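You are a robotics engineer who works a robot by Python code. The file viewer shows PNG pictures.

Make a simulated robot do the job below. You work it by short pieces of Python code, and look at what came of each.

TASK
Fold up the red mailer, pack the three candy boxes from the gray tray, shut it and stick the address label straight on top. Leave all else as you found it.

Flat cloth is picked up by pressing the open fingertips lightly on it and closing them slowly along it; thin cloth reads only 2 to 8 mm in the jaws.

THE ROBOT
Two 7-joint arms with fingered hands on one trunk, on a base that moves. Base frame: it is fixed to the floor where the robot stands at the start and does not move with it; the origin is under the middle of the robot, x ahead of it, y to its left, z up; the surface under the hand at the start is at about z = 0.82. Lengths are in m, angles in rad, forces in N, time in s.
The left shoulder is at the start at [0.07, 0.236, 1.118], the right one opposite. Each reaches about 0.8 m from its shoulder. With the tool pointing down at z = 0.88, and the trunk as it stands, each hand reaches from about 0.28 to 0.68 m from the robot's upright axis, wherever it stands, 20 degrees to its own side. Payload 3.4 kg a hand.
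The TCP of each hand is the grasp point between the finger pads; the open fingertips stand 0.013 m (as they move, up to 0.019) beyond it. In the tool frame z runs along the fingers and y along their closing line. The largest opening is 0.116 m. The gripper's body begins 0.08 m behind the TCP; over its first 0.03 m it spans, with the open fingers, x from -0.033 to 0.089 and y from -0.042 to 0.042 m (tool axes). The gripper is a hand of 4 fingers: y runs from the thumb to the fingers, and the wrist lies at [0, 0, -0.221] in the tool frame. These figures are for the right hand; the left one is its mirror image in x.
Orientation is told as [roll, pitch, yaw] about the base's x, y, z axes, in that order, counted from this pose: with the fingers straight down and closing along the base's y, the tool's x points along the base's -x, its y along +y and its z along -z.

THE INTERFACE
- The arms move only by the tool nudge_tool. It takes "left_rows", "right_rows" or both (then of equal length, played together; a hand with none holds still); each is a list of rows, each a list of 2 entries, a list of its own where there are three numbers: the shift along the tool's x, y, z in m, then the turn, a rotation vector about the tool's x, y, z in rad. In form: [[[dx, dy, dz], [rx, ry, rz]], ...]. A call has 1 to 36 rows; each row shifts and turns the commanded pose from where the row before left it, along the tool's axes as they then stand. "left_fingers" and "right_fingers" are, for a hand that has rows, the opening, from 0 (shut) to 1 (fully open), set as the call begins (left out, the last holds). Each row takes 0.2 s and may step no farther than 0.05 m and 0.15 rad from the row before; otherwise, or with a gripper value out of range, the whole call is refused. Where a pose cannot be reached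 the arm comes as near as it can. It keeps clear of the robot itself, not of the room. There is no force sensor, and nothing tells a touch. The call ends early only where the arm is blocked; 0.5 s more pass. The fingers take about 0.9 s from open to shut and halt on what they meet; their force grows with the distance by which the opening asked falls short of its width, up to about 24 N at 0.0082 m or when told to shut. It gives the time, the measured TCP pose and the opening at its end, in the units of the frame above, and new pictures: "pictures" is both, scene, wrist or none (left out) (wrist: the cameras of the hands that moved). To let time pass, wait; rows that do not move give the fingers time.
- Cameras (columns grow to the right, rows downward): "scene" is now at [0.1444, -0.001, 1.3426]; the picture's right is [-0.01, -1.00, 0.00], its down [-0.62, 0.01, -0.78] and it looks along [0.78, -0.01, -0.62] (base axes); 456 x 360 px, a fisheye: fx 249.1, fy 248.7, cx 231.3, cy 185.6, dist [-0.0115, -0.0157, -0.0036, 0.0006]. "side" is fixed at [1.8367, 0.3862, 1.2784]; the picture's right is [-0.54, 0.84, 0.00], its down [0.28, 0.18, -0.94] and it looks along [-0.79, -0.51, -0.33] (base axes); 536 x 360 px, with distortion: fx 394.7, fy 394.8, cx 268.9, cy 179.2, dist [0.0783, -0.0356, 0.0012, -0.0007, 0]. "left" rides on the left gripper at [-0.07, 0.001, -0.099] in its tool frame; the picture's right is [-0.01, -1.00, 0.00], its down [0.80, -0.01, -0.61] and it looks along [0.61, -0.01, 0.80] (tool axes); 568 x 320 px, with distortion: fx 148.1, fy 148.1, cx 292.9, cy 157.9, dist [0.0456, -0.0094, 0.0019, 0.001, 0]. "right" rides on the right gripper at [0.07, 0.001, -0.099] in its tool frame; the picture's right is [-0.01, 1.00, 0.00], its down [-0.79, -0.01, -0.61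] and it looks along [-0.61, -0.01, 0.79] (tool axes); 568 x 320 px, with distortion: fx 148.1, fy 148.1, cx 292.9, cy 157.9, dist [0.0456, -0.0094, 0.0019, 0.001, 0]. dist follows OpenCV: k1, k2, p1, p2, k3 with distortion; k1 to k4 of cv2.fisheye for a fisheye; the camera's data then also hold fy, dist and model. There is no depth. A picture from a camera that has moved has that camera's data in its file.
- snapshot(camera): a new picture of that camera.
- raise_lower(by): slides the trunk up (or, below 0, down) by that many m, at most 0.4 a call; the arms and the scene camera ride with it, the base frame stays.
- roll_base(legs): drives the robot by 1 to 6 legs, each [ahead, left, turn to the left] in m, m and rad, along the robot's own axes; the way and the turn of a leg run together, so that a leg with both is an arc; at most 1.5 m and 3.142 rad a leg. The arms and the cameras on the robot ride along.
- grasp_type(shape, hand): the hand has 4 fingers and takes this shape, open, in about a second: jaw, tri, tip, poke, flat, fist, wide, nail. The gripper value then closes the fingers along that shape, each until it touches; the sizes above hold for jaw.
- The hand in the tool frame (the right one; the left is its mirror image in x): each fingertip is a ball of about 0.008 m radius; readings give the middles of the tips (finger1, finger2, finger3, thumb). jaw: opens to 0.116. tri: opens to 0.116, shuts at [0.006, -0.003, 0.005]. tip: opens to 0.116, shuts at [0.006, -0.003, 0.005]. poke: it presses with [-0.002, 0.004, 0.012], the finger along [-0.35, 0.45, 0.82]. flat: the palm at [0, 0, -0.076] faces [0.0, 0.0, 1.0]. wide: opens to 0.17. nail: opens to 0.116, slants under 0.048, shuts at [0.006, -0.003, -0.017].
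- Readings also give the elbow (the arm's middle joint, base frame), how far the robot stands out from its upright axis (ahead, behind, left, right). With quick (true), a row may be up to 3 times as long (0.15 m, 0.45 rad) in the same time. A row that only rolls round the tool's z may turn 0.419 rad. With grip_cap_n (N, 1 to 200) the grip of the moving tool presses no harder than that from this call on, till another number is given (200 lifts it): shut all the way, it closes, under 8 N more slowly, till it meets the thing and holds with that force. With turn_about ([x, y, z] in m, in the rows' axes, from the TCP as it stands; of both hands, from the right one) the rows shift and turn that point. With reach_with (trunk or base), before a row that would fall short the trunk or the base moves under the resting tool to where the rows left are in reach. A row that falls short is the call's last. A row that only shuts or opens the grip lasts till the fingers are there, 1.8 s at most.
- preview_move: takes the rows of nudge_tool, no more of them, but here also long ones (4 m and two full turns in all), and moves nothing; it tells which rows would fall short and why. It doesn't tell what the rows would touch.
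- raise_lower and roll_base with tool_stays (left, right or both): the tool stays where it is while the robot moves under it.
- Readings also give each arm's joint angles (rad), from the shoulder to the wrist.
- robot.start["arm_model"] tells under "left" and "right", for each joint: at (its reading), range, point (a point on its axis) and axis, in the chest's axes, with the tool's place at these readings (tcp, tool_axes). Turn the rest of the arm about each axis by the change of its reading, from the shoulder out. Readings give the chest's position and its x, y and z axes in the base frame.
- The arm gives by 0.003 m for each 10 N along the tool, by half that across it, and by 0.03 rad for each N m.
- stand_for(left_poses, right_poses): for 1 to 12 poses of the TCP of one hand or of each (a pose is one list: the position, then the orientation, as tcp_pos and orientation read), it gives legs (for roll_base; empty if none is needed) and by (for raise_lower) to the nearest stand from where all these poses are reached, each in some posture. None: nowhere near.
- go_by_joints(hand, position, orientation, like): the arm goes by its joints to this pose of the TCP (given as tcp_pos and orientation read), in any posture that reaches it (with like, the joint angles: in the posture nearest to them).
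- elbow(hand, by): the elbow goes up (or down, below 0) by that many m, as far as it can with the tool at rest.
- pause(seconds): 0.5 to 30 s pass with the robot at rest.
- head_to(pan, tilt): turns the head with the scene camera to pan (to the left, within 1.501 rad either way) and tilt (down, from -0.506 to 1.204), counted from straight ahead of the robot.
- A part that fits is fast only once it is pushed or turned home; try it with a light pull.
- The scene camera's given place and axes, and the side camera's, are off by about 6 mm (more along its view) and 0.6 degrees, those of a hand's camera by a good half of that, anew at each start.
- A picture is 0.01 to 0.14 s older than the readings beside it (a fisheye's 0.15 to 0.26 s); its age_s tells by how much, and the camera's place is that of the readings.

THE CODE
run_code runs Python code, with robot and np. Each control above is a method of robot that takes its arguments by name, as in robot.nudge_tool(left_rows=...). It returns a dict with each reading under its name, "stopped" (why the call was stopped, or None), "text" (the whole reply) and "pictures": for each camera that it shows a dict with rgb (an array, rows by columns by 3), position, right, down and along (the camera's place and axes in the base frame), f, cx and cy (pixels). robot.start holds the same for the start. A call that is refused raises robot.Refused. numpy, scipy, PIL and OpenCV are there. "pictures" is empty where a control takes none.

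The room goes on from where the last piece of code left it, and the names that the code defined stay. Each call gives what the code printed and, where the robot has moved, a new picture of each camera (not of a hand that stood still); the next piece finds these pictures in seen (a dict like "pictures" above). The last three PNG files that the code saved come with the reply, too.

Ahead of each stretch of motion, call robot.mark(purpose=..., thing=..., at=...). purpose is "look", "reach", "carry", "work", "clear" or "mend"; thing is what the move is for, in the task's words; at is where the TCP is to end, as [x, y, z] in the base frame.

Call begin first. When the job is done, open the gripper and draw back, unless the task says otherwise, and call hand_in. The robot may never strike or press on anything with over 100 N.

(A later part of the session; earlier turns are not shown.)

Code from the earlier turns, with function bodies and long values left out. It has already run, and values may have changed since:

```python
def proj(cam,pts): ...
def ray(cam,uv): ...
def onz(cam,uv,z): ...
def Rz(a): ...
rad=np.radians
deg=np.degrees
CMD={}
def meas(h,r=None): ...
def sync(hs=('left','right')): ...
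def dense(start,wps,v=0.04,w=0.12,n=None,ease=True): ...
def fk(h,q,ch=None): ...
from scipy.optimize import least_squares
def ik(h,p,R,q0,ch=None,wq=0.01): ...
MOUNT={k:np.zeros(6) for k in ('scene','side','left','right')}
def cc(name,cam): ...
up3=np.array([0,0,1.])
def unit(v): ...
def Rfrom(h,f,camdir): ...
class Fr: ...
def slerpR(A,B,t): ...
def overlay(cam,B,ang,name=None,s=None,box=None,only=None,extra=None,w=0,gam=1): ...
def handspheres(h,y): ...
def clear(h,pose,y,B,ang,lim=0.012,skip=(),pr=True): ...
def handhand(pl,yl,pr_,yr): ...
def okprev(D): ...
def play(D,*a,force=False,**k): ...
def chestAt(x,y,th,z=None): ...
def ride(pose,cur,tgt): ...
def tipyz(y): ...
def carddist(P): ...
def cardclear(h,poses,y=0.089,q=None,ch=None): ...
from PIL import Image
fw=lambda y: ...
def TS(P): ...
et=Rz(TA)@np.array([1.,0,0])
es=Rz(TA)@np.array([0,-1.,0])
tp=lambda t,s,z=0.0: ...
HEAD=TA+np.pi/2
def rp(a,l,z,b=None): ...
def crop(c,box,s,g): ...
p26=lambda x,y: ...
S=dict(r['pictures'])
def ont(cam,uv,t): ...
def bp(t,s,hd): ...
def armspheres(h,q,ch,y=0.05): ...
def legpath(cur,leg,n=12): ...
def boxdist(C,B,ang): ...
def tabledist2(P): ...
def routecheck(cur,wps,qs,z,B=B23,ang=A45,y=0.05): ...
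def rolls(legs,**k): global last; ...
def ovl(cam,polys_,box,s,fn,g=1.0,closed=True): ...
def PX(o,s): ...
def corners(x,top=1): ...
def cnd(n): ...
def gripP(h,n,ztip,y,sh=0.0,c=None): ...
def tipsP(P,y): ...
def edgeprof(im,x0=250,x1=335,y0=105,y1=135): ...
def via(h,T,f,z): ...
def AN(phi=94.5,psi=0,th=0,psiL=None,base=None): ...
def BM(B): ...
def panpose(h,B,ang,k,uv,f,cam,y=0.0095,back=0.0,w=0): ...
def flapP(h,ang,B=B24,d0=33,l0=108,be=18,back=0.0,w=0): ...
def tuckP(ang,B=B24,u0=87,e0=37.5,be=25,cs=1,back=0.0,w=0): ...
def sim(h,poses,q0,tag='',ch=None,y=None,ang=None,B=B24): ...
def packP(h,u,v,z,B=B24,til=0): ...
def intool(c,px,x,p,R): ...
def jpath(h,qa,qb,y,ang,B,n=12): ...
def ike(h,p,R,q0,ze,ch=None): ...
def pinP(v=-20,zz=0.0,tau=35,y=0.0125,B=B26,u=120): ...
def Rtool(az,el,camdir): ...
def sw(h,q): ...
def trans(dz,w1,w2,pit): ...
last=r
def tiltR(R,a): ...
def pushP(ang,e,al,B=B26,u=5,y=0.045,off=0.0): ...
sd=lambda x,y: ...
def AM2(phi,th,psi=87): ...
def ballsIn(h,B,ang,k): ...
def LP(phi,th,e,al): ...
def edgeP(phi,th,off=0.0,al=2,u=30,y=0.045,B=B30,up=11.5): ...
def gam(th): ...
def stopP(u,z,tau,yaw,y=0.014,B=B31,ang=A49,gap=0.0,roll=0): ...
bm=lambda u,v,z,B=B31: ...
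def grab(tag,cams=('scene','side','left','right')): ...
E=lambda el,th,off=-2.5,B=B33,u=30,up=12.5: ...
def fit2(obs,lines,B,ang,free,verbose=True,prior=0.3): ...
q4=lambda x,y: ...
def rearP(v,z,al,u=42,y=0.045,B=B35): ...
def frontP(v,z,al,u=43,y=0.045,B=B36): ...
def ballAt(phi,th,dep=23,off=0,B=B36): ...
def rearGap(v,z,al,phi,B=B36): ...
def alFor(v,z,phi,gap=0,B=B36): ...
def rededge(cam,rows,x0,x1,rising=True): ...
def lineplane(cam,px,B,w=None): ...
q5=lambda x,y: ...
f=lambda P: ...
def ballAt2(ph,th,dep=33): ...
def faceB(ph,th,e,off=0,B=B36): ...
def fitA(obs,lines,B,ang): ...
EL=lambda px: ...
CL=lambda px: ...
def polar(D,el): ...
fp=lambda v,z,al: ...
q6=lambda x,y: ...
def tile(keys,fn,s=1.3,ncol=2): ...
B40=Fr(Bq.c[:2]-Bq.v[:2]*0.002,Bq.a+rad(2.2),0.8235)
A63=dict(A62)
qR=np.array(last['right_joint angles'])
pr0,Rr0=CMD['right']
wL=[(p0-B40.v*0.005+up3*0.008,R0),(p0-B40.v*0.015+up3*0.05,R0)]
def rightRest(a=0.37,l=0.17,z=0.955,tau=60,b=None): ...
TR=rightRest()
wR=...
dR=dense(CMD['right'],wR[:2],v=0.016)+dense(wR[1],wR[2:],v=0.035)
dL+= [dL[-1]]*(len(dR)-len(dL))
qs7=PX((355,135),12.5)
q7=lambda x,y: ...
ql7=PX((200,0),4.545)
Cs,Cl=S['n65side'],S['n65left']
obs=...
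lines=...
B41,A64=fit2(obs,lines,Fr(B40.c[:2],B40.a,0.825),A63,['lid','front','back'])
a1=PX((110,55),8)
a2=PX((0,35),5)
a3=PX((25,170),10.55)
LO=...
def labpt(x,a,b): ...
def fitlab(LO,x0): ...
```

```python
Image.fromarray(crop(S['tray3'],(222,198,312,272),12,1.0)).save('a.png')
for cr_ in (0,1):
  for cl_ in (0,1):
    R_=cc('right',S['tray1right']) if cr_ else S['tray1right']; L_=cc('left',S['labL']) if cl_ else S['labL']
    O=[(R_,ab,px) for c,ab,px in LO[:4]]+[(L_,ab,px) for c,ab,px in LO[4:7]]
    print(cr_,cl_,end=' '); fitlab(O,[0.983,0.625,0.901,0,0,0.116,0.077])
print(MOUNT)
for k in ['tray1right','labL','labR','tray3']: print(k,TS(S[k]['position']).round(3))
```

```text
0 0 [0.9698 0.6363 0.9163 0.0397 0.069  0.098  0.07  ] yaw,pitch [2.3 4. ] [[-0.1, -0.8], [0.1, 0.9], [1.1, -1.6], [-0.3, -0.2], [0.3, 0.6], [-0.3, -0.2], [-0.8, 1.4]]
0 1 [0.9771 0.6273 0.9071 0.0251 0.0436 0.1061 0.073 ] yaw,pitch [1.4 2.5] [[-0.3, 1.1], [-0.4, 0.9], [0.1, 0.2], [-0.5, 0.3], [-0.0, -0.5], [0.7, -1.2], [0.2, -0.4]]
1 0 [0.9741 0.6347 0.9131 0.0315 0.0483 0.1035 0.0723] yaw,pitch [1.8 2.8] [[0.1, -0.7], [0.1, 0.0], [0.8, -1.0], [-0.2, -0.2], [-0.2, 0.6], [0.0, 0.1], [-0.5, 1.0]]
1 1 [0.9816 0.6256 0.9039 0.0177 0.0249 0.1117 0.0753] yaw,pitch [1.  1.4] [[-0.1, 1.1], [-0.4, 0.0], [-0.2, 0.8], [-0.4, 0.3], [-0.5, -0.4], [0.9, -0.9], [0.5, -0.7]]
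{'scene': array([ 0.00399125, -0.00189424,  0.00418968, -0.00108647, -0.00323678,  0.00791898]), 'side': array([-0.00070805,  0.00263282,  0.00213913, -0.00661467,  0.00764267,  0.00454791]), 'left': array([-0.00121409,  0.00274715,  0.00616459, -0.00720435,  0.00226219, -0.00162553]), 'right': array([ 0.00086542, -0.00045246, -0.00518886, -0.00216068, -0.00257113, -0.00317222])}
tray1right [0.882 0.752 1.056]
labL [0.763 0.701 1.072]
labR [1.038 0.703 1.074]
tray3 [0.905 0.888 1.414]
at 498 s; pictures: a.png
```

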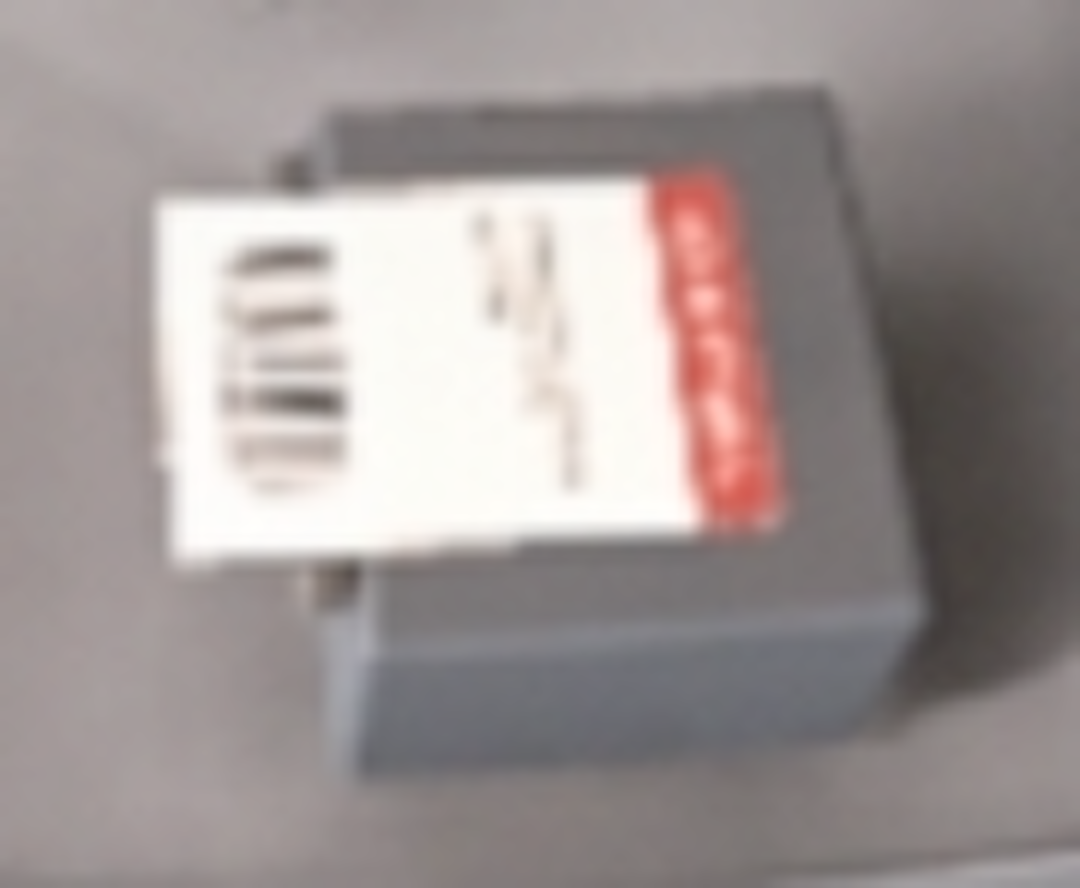

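```python
def flatP(pinch,e,tau,y=0.008):
    e=unit(np.r_[e[:2],0]); f=e*np.cos(rad(tau))-up3*np.sin(rad(tau)); R=Rfrom('left',f,np.cross(up3,e)); return (np.array(pinch)-f*tipyz(y),R)
def carryL(a=0.385,l=0.06,z=1.0,yaw=-50,tau=5,b=None):
    b=b or last['robot x, y, heading']; return flatP(rp(a,l,z,b),Rz(b[2]+rad(yaw))@np.array([1.,0,0]),tau)
b0=list(last['robot x, y, heading']); qL=np.array(last['left_joint angles']); qR=np.array(last['right_joint angles']); zc=last['chest position'][2]
CL_=carryL(); dC=dense(CMD['left'],[CL_]); qC=sim('left',dC,qL,'carry',B=B41); print(len(dC),handhand(CL_,0.03,CMD['right'],0.014))
G=flatP(tp(0.937,0.625,0.902),et,0); G0=flatP(tp(0.875,0.625,0.905),et,0)
print('HEAD',HEAD)
for t,s,hd in [(0.73,1.04,79.8),(0.70,1.09,65),(0.66,1.11,50),(0.74,1.11,50),(0.62,1.12,35),(0.8,1.04,79.8)]:
    b=bp(t,s,rad(hd)); ch=chestAt(*b,zc); st=ride(CL_,b0,b); d=dense(st,[G0,G]); q=qC; cm=1; 
    for P in d:
        q,e,er=ik('left',P[0],P[1],q,ch); C,r_=armspheres('left',q,ch,0.03); cm=min(cm,(carddist(C)-r_).min())
    pts=fk('left',q,ch)[2]; Cr_,rr_=armspheres('right',qR,ch,0.014)
    print((t,s,hd),'rows',len(d),'start TS',TS(st[0]).round(2),'q',q.round(2),'err %.4f'%e,'elb',TS(pts[3]).round(2),'card %.3f'%cm,'Rtcp',TS(ride(CMD['right'],b0,b)[0]).round(2),'hh',handhand(G,0.03,ride(CMD['right'],b0,b),0.014)[0])
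```

```text
carry left q [ 1.12  1.31 -1.97  2.44 -1.32 -0.53 -0.9 ] maxstep 0.37 worst 0.0038 elb [-0.44 -0.38  0.33] wr [-0.19 -0.29  0.19] card 0.395
14 (0.18, 'tipb-', 'distc+')
HEAD 1.392772743091475
(0.73, 1.04, 79.8) rows 9 start TS [0.67 0.66 1.  ] q [ 1.23  0.06 -2.2   1.19 -2.12 -0.76  0.32] err 0.0000 elb [0.5  0.72 1.1 ] card 0.097 Rtcp [0.9  0.67 0.96] hh -0.01
(0.7, 1.09, 65) rows 8 start TS [0.74 0.7  1.  ] q [ 1.23  0.29 -2.13  1.21 -2.06 -0.75  0.28] err 0.0000 elb [0.5  0.71 1.1 ] card 0.095 Rtcp [0.96 0.78 0.96] hh 0.098
(0.66, 1.11, 50) rows 8 start TS [0.8  0.75 1.  ] q [ 1.19  0.57 -2.04  1.34 -1.97 -0.72  0.13] err 0.0000 elb [0.49 0.68 1.1 ] card 0.085 Rtcp [0.99 0.87 0.96] hh 0.199
(0.74, 1.11, 50) rows 8 start TS [0.88 0.75 1.  ] q [ 1.2   0.81 -2.09  1.53 -2.07 -0.78  0.13] err 0.0000 elb [0.51 0.68 1.12] card 0.103 Rtcp [1.07 0.87 0.96] hh 0.231
(0.62, 1.12, 35) rows 10 start TS [0.85 0.8  1.  ] q [ 1.13  0.85 -1.97  1.48 -1.84 -0.73 -0.03] err 0.0000 elb [0.49 0.65 1.11] card 0.075 Rtcp [1.   0.98 0.96] hh 0.303
(0.8, 1.04, 79.8) rows 9 start TS [0.74 0.66 1.  ] q [ 1.27  0.27 -2.21  1.36 -2.21 -0.79  0.32] err 0.0000 elb [0.51 0.72 1.11] card 0.111 Rtcp [0.97 0.67 0.96] hh 0.02
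at 498 s; pictures: none, as the robot has not moved
```

```python
def trace(h,poses,q0,ch=None):
    q=q0; Q=[]; w=0
    for P in poses:
        q,e,er=ik(h,P[0],P[1],q,ch); Q.append(q); w=max(w,e+0.1*er)
    Q=np.array(Q); print('   end q',q.round(2),'min|q6| %.2f'%np.abs(Q[:,5]).min(),'maxstep %.2f'%np.abs(np.diff(np.r_[[q0],Q],axis=0)).max(),'max q4 %.2f'%Q[:,3].max(),'err %.4f'%w,'rows',len(poses)); return q
print('now rel',(Rz(-b0[2])@(CMD['left'][0]-np.r_[b0[:2],0])).round(3),'TS base',TS(np.r_[b0[:2],0]))
for a,l,z,yaw,tau in [(0.37,0.075,0.96,-65,0),(0.385,0.07,0.95,-60,0),(0.40,0.1,0.95,-55,0),(0.37,0.07,0.95,-70,-5)]:
    CL_=carryL(a,l,z,yaw,tau); wp=[carryL(0.50,0.03,0.975,0,40),carryL(0.49,0.07,0.97,-20,5),CL_]
    dC=dense(CMD['left'],wp); print((a,l,z,yaw)); qC=trace('left',dC,qL); pts=fk('left',qC,None)[2]
    print('   elbow rel',(Rz(-b0[2])@(pts[3]-np.r_[b0[:2],0])).round(2),'box clr',min(min(list(clear('left',P,0.04,B41,A64,lim=0.06,pr=False).values())+[60]) for P in dC),okprev({'left':dC}))
```

```text
now rel [ 0.471 -0.012  0.944] TS base [-0.164 -0.255  0.   ]
(0.37, 0.075, 0.96, -65)
   end q [ 1.58  1.13 -2.57  2.16 -2.   -0.79 -0.19] min|q6| 0.79 maxstep 0.23 max q4 2.24 err 0.0000 rows 20
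   elbow rel [0.2  0.47 1.18] box clr 13.2 True
(0.385, 0.07, 0.95, -60)
   end q [ 1.54  1.04 -2.57  2.14 -1.79 -0.86 -0.35] min|q6| 0.86 maxstep 0.22 max q4 2.24 err 0.0000 rows 19
   elbow rel [0.22 0.46 1.18] box clr 12.1 True
(0.4, 0.1, 0.95, -55)
   end q [ 1.54  1.13 -2.57  2.13 -1.8  -0.86 -0.34] min|q6| 0.86 maxstep 0.27 max q4 2.24 err 0.0000 rows 18
   elbow rel [0.2  0.47 1.18] box clr 11.6 True
(0.37, 0.07, 0.95, -70)
   end q [ 1.51  0.99 -2.57  2.01 -2.07 -0.97 -0.1 ] min|q6| 0.94 maxstep 0.22 max q4 2.25 err 0.0000 rows 20
   elbow rel [0.23 0.45 1.17] box clr 10.7 True
at 498 s; pictures: scene, side
```

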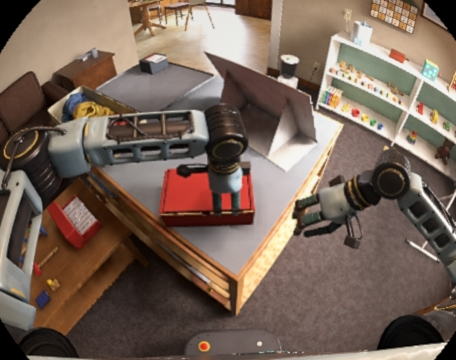

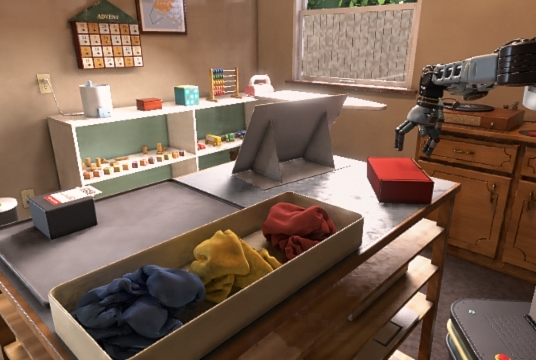

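```python
CL_=carryL(0.38,0.075,0.975,-62,0); wp=[carryL(0.49,0.02,0.995,0,42),carryL(0.485,0.07,1.0,-20,6),CL_]
dC=dense(CMD['left'],wp,w=0.135); qC=trace('left',dC,qL)
print('box clr',[min(list(clear('left',P,0.03,B41,A64,lim=0.08,pr=False).values())+[80]) for P in dC],okprev({'left':dC}),min(handhand(P,0.03,CMD['right'],0.014)[0] for P in dC))
WPo=[bp(-0.47,0.06,rad(-22)),bp(-0.46,0.72,rad(-5)),bp(0.02,1.20,rad(58)),bp(0.66,1.12,rad(52))]
legs=routecheck(b0,WPo,{'left':qC,'right':qR},zc,B=B41,ang=A64,y=0.03)
```

```text
end q [ 1.62  1.15 -2.57  2.21 -1.91 -0.76 -0.25] min|q6| 0.76 maxstep 0.29 max q4 2.33 err 0.0000 rows 17
box clr [39.3, 49.5, 58.8, 65.9, 69.4, 69.0, 68.1, 64.9, 59.4, 53.4, 48.6, 47.0, 45.4, 45.9, 50.3, 59.1, 65.6] True 0.105
[-0.1  -0.44  0.68] card, box, table, min t arms, min t base [ 0.206  0.079  0.069 -0.548 -0.739]
[ 0.05 -0.66  0.3 ] card, box, table, min t arms, min t base [ 0.123  0.138  0.219 -0.511 -0.752]
[ 0.1  -0.71  1.1 ] card, box, table, min t arms, min t base [ 0.132  0.335  0.154 -0.48  -0.708]
[ 0.34 -0.55 -0.1 ] card, box, table, min t arms, min t base [ 0.108  0.456  0.059 -0.357 -0.234]
at 498 s; pictures: scene, side
```

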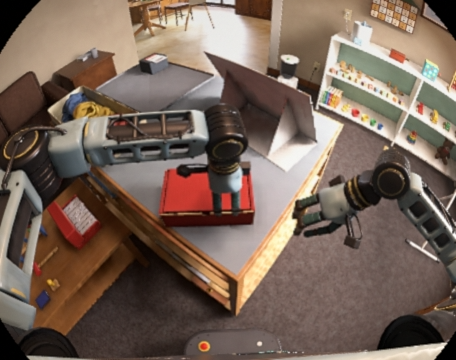

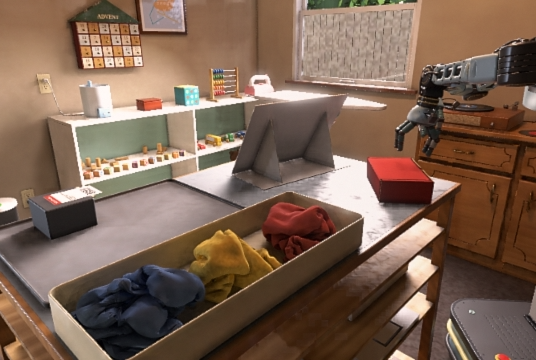

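```python
robot.mark(purpose='reach',thing='address label',at=list(map(float,G[0])))
r=play({'left':dC},lf=fw(0.024))
if not r['stopped']:
    qC=np.array(last['left_joint angles']); qR=np.array(last['right_joint angles'])
    legs=routecheck(list(last['robot x, y, heading']),WPo,{'left':qC,'right':qR},last['chest position'][2],B=B41,ang=A64,y=0.03)
```

```text
left [0.5833 0.2349 0.9726] rpy [-1.567 -0.004 -0.571] err mm [-0.5 -0.7 -2.4] rad [ 0.001 -0.005  0.003] w 0.0315 q [1.321, 1.243, -2.248, 2.199, -2.03, -0.646, -0.209] elb [0.8426, 0.6125, 1.1657]
t 502.6 stopped None base [0.3319, 0.5287, -1.063] chest [0.3323, 0.5242, 1.2145]
[-0.1  -0.44  0.68] card, box, table, min t arms, min t base [ 0.205  0.078  0.069 -0.547 -0.739]
[ 0.05 -0.66  0.3 ] card, box, table, min t arms, min t base [ 0.125  0.139  0.219 -0.511 -0.752]
[ 0.1  -0.71  1.1 ] card, box, table, min t arms, min t base [ 0.134  0.337  0.154 -0.503 -0.708]
[ 0.34 -0.55 -0.1 ] card, box, table, min t arms, min t base [ 0.109  0.458  0.059 -0.374 -0.234]
at 503 s; pictures: scene, left, side
```

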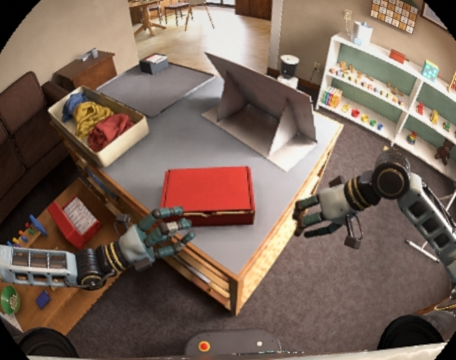

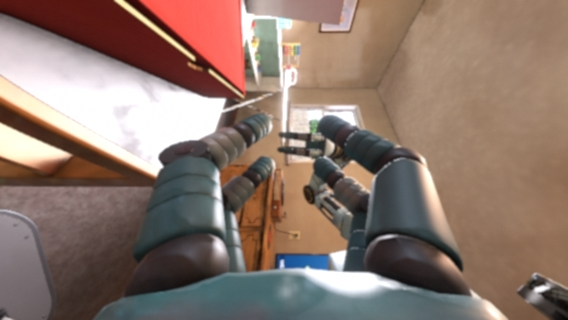

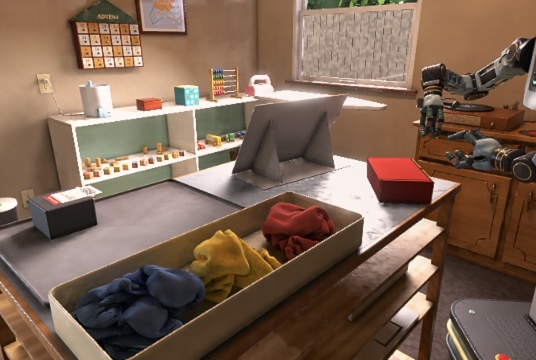

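```python
grab('n66')
robot.mark(purpose='reach',thing='address label',at=list(map(float,G[0])))
rolls(legs); sync()
grab('n67')
def labpoly(x): return [labpt(x,a,b) for a,b in [(1,1),(1,-1),(-1,-1),(-1,1),(1,1)]]
XL=np.array([0.982,0.6256,0.903,0.017,0,0.114,0.076])
for c,fn in (('scene','a.png'),('left','b.png')):
    uv=proj(S['n67'+c],np.array(labpoly(XL))); m=uv.mean(0).astype(int); box=(max(m[0]-55,0),max(m[1]-45,0),m[0]+55,m[1]+45); print(c,box)
    overlay(S['n67'+c],B41,A64,fn,box=box,only=[],extra=[labpoly(XL)])
```

```text
left [ 1.0573 -0.6426  0.9741] rpy [-1.569 -0.003  1.379] err mm [-3.   0.9 -0.9] rad [0.003 0.001 0.006] w 0.0315 q [1.321, 1.243, -2.246, 2.199, -2.03, -0.646, -0.209] elb [0.6129, -0.5395, 1.1652]
right [ 1.243  -0.8056  0.9562] rpy [ 0.524 -0.089  0.841] err mm [-3.4  1.6  1.2] rad [ 0.001 -0.003  0.007] w 0.0131 q [0.155, 1.065, -0.279, 2.314, 1.415, -1.382, -0.744] elb [1.3208, -1.191, 1.0742]
t 515.6 stopped None base [0.8803, -0.9855, 0.884] chest [0.8801, -0.9828, 1.2135]
t,s [0.644 1.138 0.   ] hd 50.649469089564775
scene (np.int64(186), np.int64(114), np.int64(296), np.int64(204))
a.png box (np.int64(186), np.int64(114), np.int64(296), np.int64(204)) s 11.111
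left (np.int64(185), 0, np.int64(295), np.int64(7))
b.png box (np.int64(185), 0, np.int64(295), np.int64(7)) s 13.636
at 516 s; pictures: scene, right, left, side, a.png, b.png
```

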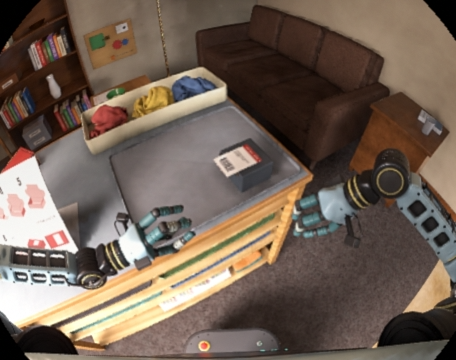

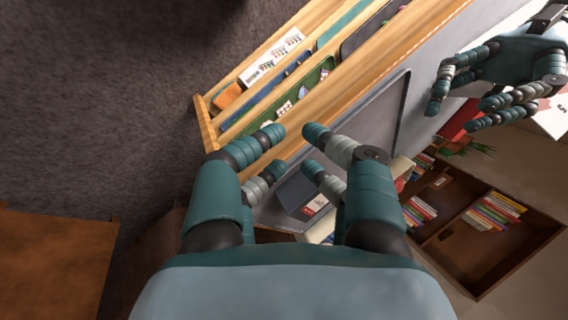

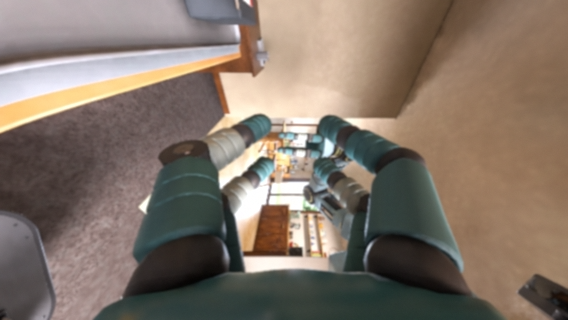

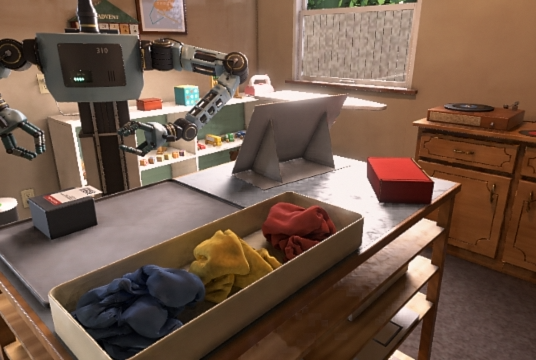

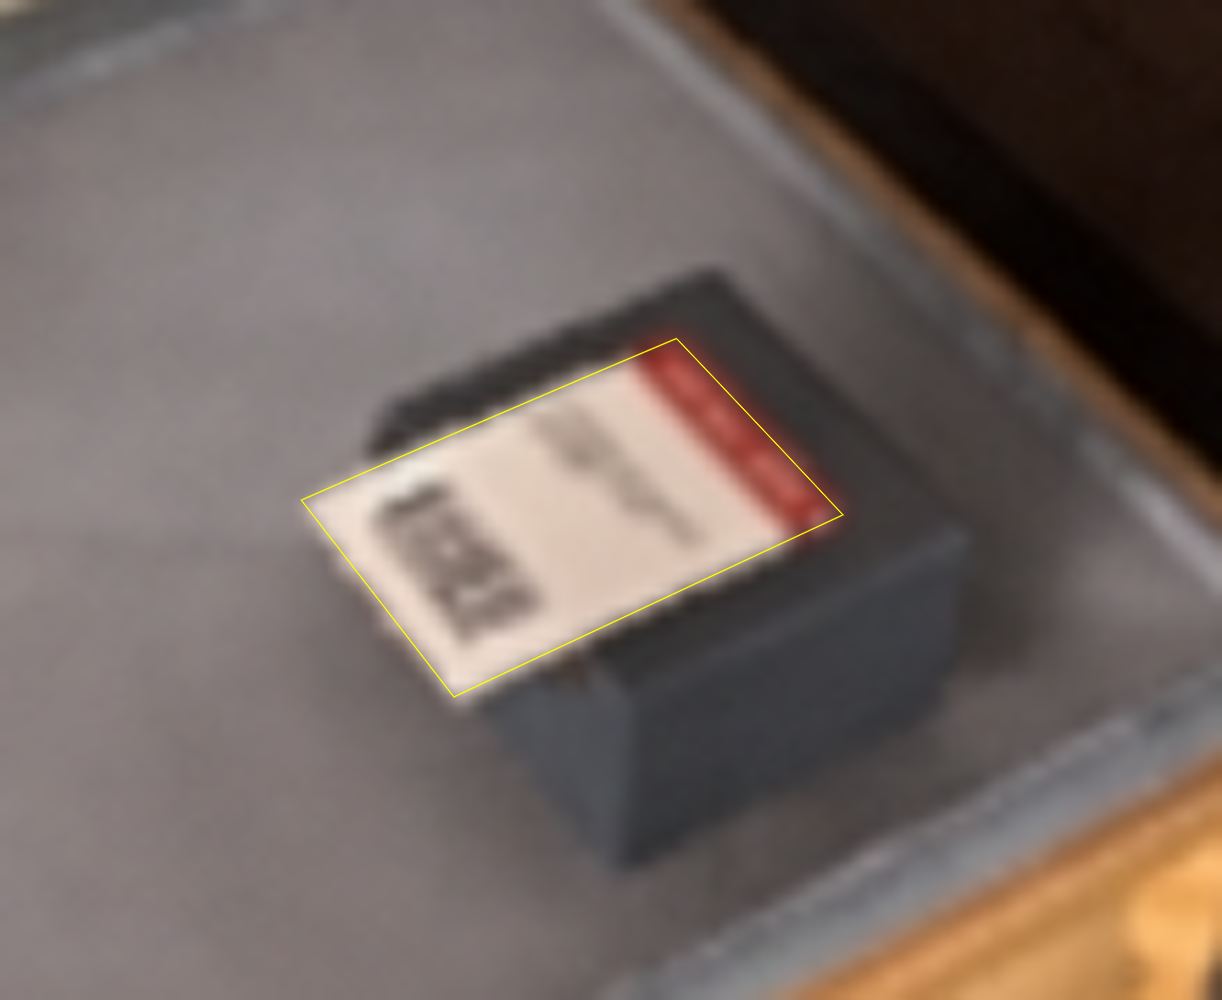

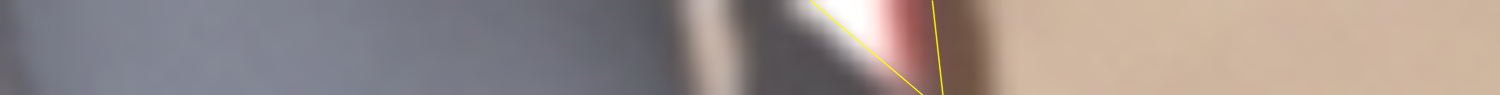

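```python
eL=et*np.cos(XL[3])+es*np.sin(XL[3]); endL=labpt(XL,-1,0)
G0=flatP(endL-eL*0.032+up3*0.000,eL,2,y=0.024); Gm=flatP(tp(0.845,0.665,0.935),eL,2,y=0.024)
dL=dense(CMD['left'],[Gm,G0],v=0.028); qL=np.array(last['left_joint angles']); trace('left',dL,qL)
sp=handspheres('left',0.024); rr=np.array([s[2] for s in sp]); q=qL
for P in dL:
    C=P[0]+np.array([s[1] for s in sp])@P[1].T; i=(C[:,2]-rr).argmin(); print(TS(P[0]).round(3),sp[i][0],round(C[i,2]-rr[i],3),TS(C[i]).round(2))
print(cardclear('left',dL,y=0.024),okprev({'left':dL}))
Cs=S['n67scene']; print('tray floor z by block foot',[ (z,TS(onz(Cs,PX((186,114),11.111)(628,872),z)).round(3)) for z in (0.82,0.825,0.83)],'block top corner',TS(onz(Cs,PX((186,114),11.111)(632,688),0.902)).round(3))
```

```text
end q [ 1.28  0.58 -2.16  1.29 -2.02 -0.78  0.27] min|q6| 0.63 maxstep 0.15 max q4 2.16 err 0.0000 rows 9
[0.765 0.758 0.972] distb+ 0.912 [0.72 0.78 0.92]
[0.78  0.737 0.966] distb+ 0.906 [0.74 0.76 0.92]
[0.796 0.717 0.959] distb+ 0.899 [0.76 0.74 0.91]
[0.812 0.697 0.951] distb+ 0.892 [0.77 0.72 0.9 ]
[0.828 0.679 0.943] distb+ 0.883 [0.79 0.7  0.89]
[0.845 0.662 0.933] distb+ 0.874 [0.8  0.68 0.88]
[0.863 0.646 0.922] distb+ 0.863 [0.82 0.66 0.87]
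[0.881 0.631 0.91 ] distb+ 0.851 [0.84 0.65 0.86]
[0.89  0.624 0.903] distb+ 0.844 [0.85 0.64 0.86]
[148, 135, 125, 117, 111, 108, 107, 111, 114] True
tray floor z by block foot [(0.82, array([[0.966, 0.679, 0.82 ]])), (0.825, array([[0.964, 0.682, 0.825]])), (0.83, array([[0.962, 0.685, 0.83 ]]))] block top corner [[0.962 0.683 0.902]]
at 516 s; pictures: scene, side
```

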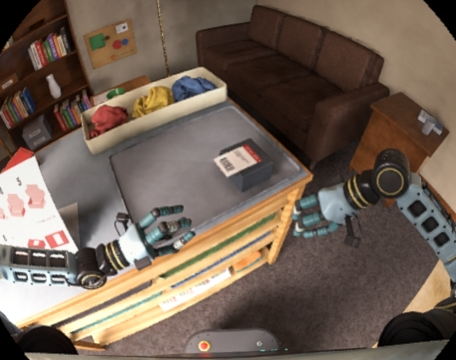

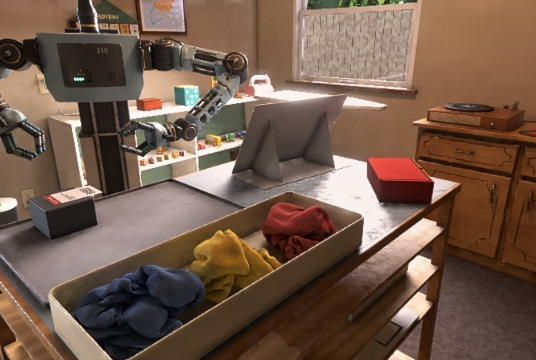

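```python
robot.mark(purpose='reach',thing='address label',at=list(map(float,G[0])))
r=play({'left':dL}); grab('n68')
overlay(S['n68left'],B41,A64,'a.png',box=(200,0,380,190),only=[],extra=[labpoly(XL)])
overlay(S['n68scene'],B41,A64,'b.png',box=(160,120,290,220),only=[],extra=[labpoly(XL)])
overlay(S['n68side'],B41,A64,'c.png',box=(20,150,180,250),only=[],extra=[labpoly(XL)])
```

```text
left [ 1.2138 -0.5225  0.9009] rpy [-1.538  0.     1.379] err mm [ 0.4  0.3 -2.2] rad [-0.    -0.002  0.003] w 0.0315 q [1.227, 0.606, -2.082, 1.297, -2.086, -0.752, 0.276] elb [0.7757, -0.5246, 1.1158]
t 518.7 stopped None base [0.8802, -0.9855, 0.884] chest [0.8827, -0.9818, 1.2137]
a.png box (200, 0, 380, 190) s 5.263
b.png box (160, 120, 290, 220) s 10.0
c.png box (20, 150, 180, 250) s 9.375
at 519 s; pictures: scene, left, side, a.png, b.png, c.png
```

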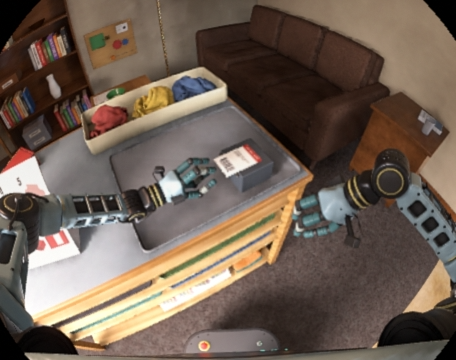

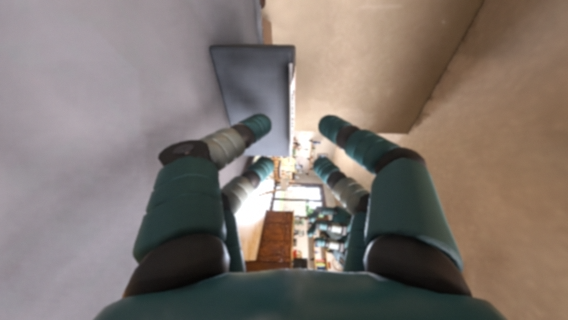

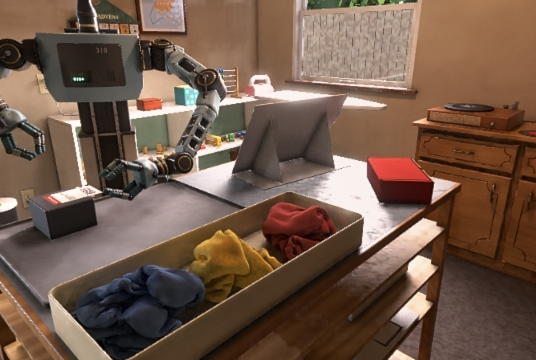

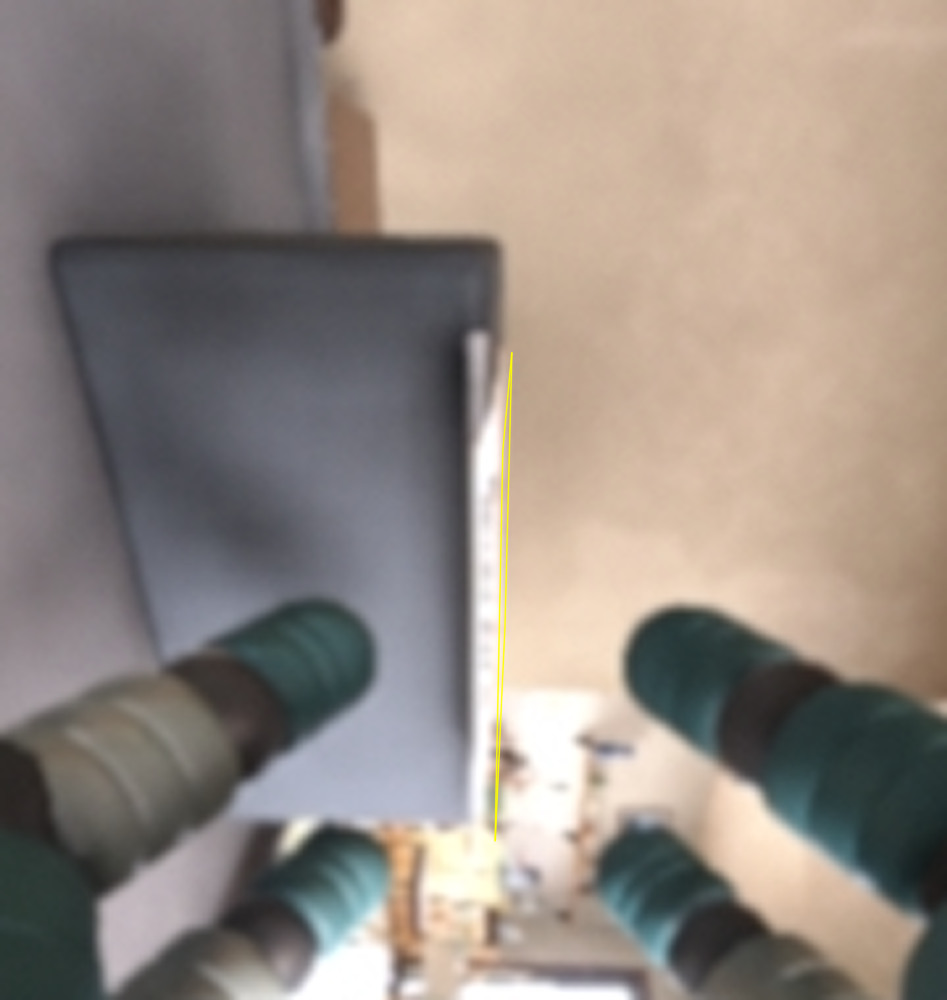

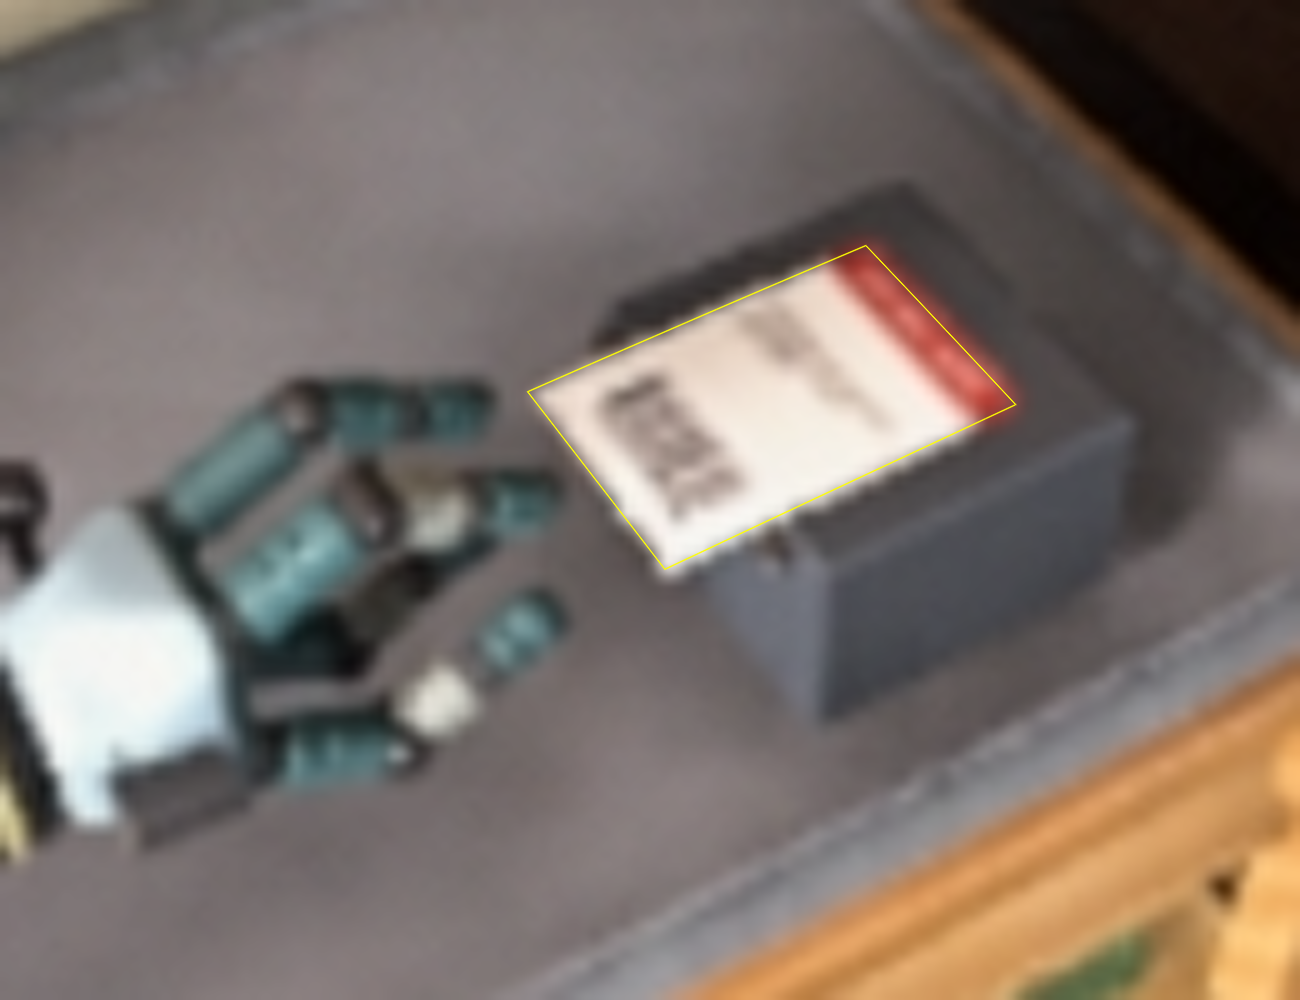

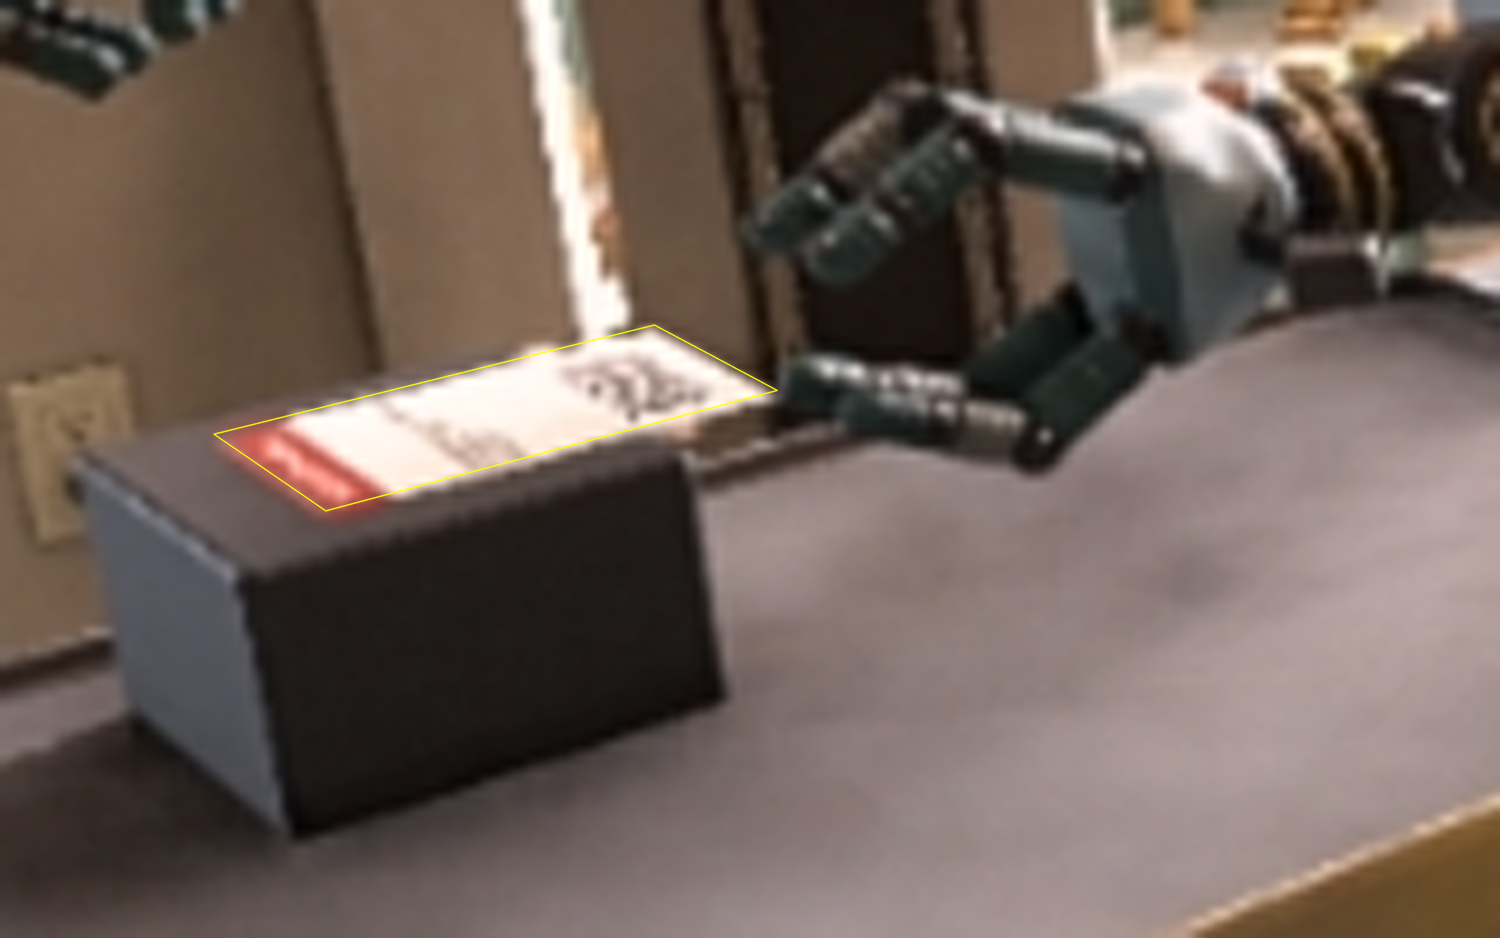

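```python
qa=PX((200,0),5.263); Cl=S['n68left']
def ont_(cam,px,t):
    d=ray(cam,px)[0]; c=TS(cam['position']); dd=np.array([d@et,d@es,d[2]]); return c+dd*(t-c[0])/dd[0]
print('end',[ont_(Cl,qa(*p),0.925).round(4) for p in [(474,450),(473,600),(471,780)]])
print('bar',ont_(Cl,qa(477,333),0.954).round(4),'block top',ont_(Cl,qa(500,242),0.961).round(4),'foot',ont_(Cl,qa(53,243),0.961).round(4))
print('tips',TS(np.array([meas('left')[0]+meas('left')[1]@np.array(t) for t in last['left_fingertips']])).round(4))
```

```text
end [array([0.925 , 0.5872, 0.8985]), array([0.925 , 0.6106, 0.8983]), array([0.925 , 0.6483, 0.8978])]
bar [0.954  0.5755 0.8976] block top [0.961  0.5636 0.9012] foot [0.961  0.5653 0.8254]
tips [[0.895 0.606 0.876]
 [0.894 0.643 0.876]
 [0.895 0.642 0.925]
 [0.897 0.604 0.924]]
at 519 s; pictures: none, as the robot has not moved
```

```python
G=flatP(tp(0.9385,0.6248,0.8992+0.002),eL,0.5,y=0.008)
dL=dense(CMD['left'],[G],v=0.012)
robot.mark(purpose='reach',thing='address label',at=list(map(float,G[0])))
r=play({'left':dL})
r=play({'left':[CMD['left']]},lf=0.0,force=True); grab('n69')
print('tips',TS(np.array([meas('left')[0]+meas('left')[1]@np.array(t) for t in last['left_fingertips']])).round(4))
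overlay(S['n69left'],B41,A64,'a.png',box=(200,0,380,190),only=[])
overlay(S['n69scene'],B41,A64,'b.png',box=(160,120,290,220),only=[],extra=[labpoly(XL)])
overlay(S['n69side'],B41,A64,'c.png',box=(20,150,180,250),only=[])
```

```text
left [ 1.2578 -0.532   0.9   ] rpy [-1.559  0.005  1.371] err mm [-0.3 -0.5 -1.2] rad [-0.004  0.004 -0.005] w 0.0315 q [1.192, 0.449, -2.054, 1.126, -2.073, -0.759, 0.321] elb [0.8163, -0.5392, 1.105]
t 520.2 stopped None base [0.8802, -0.9855, 0.884] chest [0.883, -0.9818, 1.2137]
left [ 1.2591 -0.5334  0.901 ] rpy [-1.557  0.003  1.371] err mm [ 1.  -1.9 -0.2] rad [-0.002  0.006 -0.005] w 0.0 q [1.194, 0.45, -2.053, 1.129, -2.072, -0.756, 0.318] elb [0.8153, -0.5389, 1.1043]
t 522.7 stopped None base [0.8803, -0.9855, 0.882] chest [0.8836, -0.9835, 1.2138]
tips [[0.94  0.608 0.893]
 [0.94  0.645 0.896]
 [0.94  0.646 0.906]
 [0.941 0.608 0.905]]
a.png box (200, 0, 380, 190) s 5.263
b.png box (160, 120, 290, 220) s 10.0
c.png box (20, 150, 180, 250) s 9.375
at 523 s; pictures: scene, left, side, a.png, b.png, c.png
```

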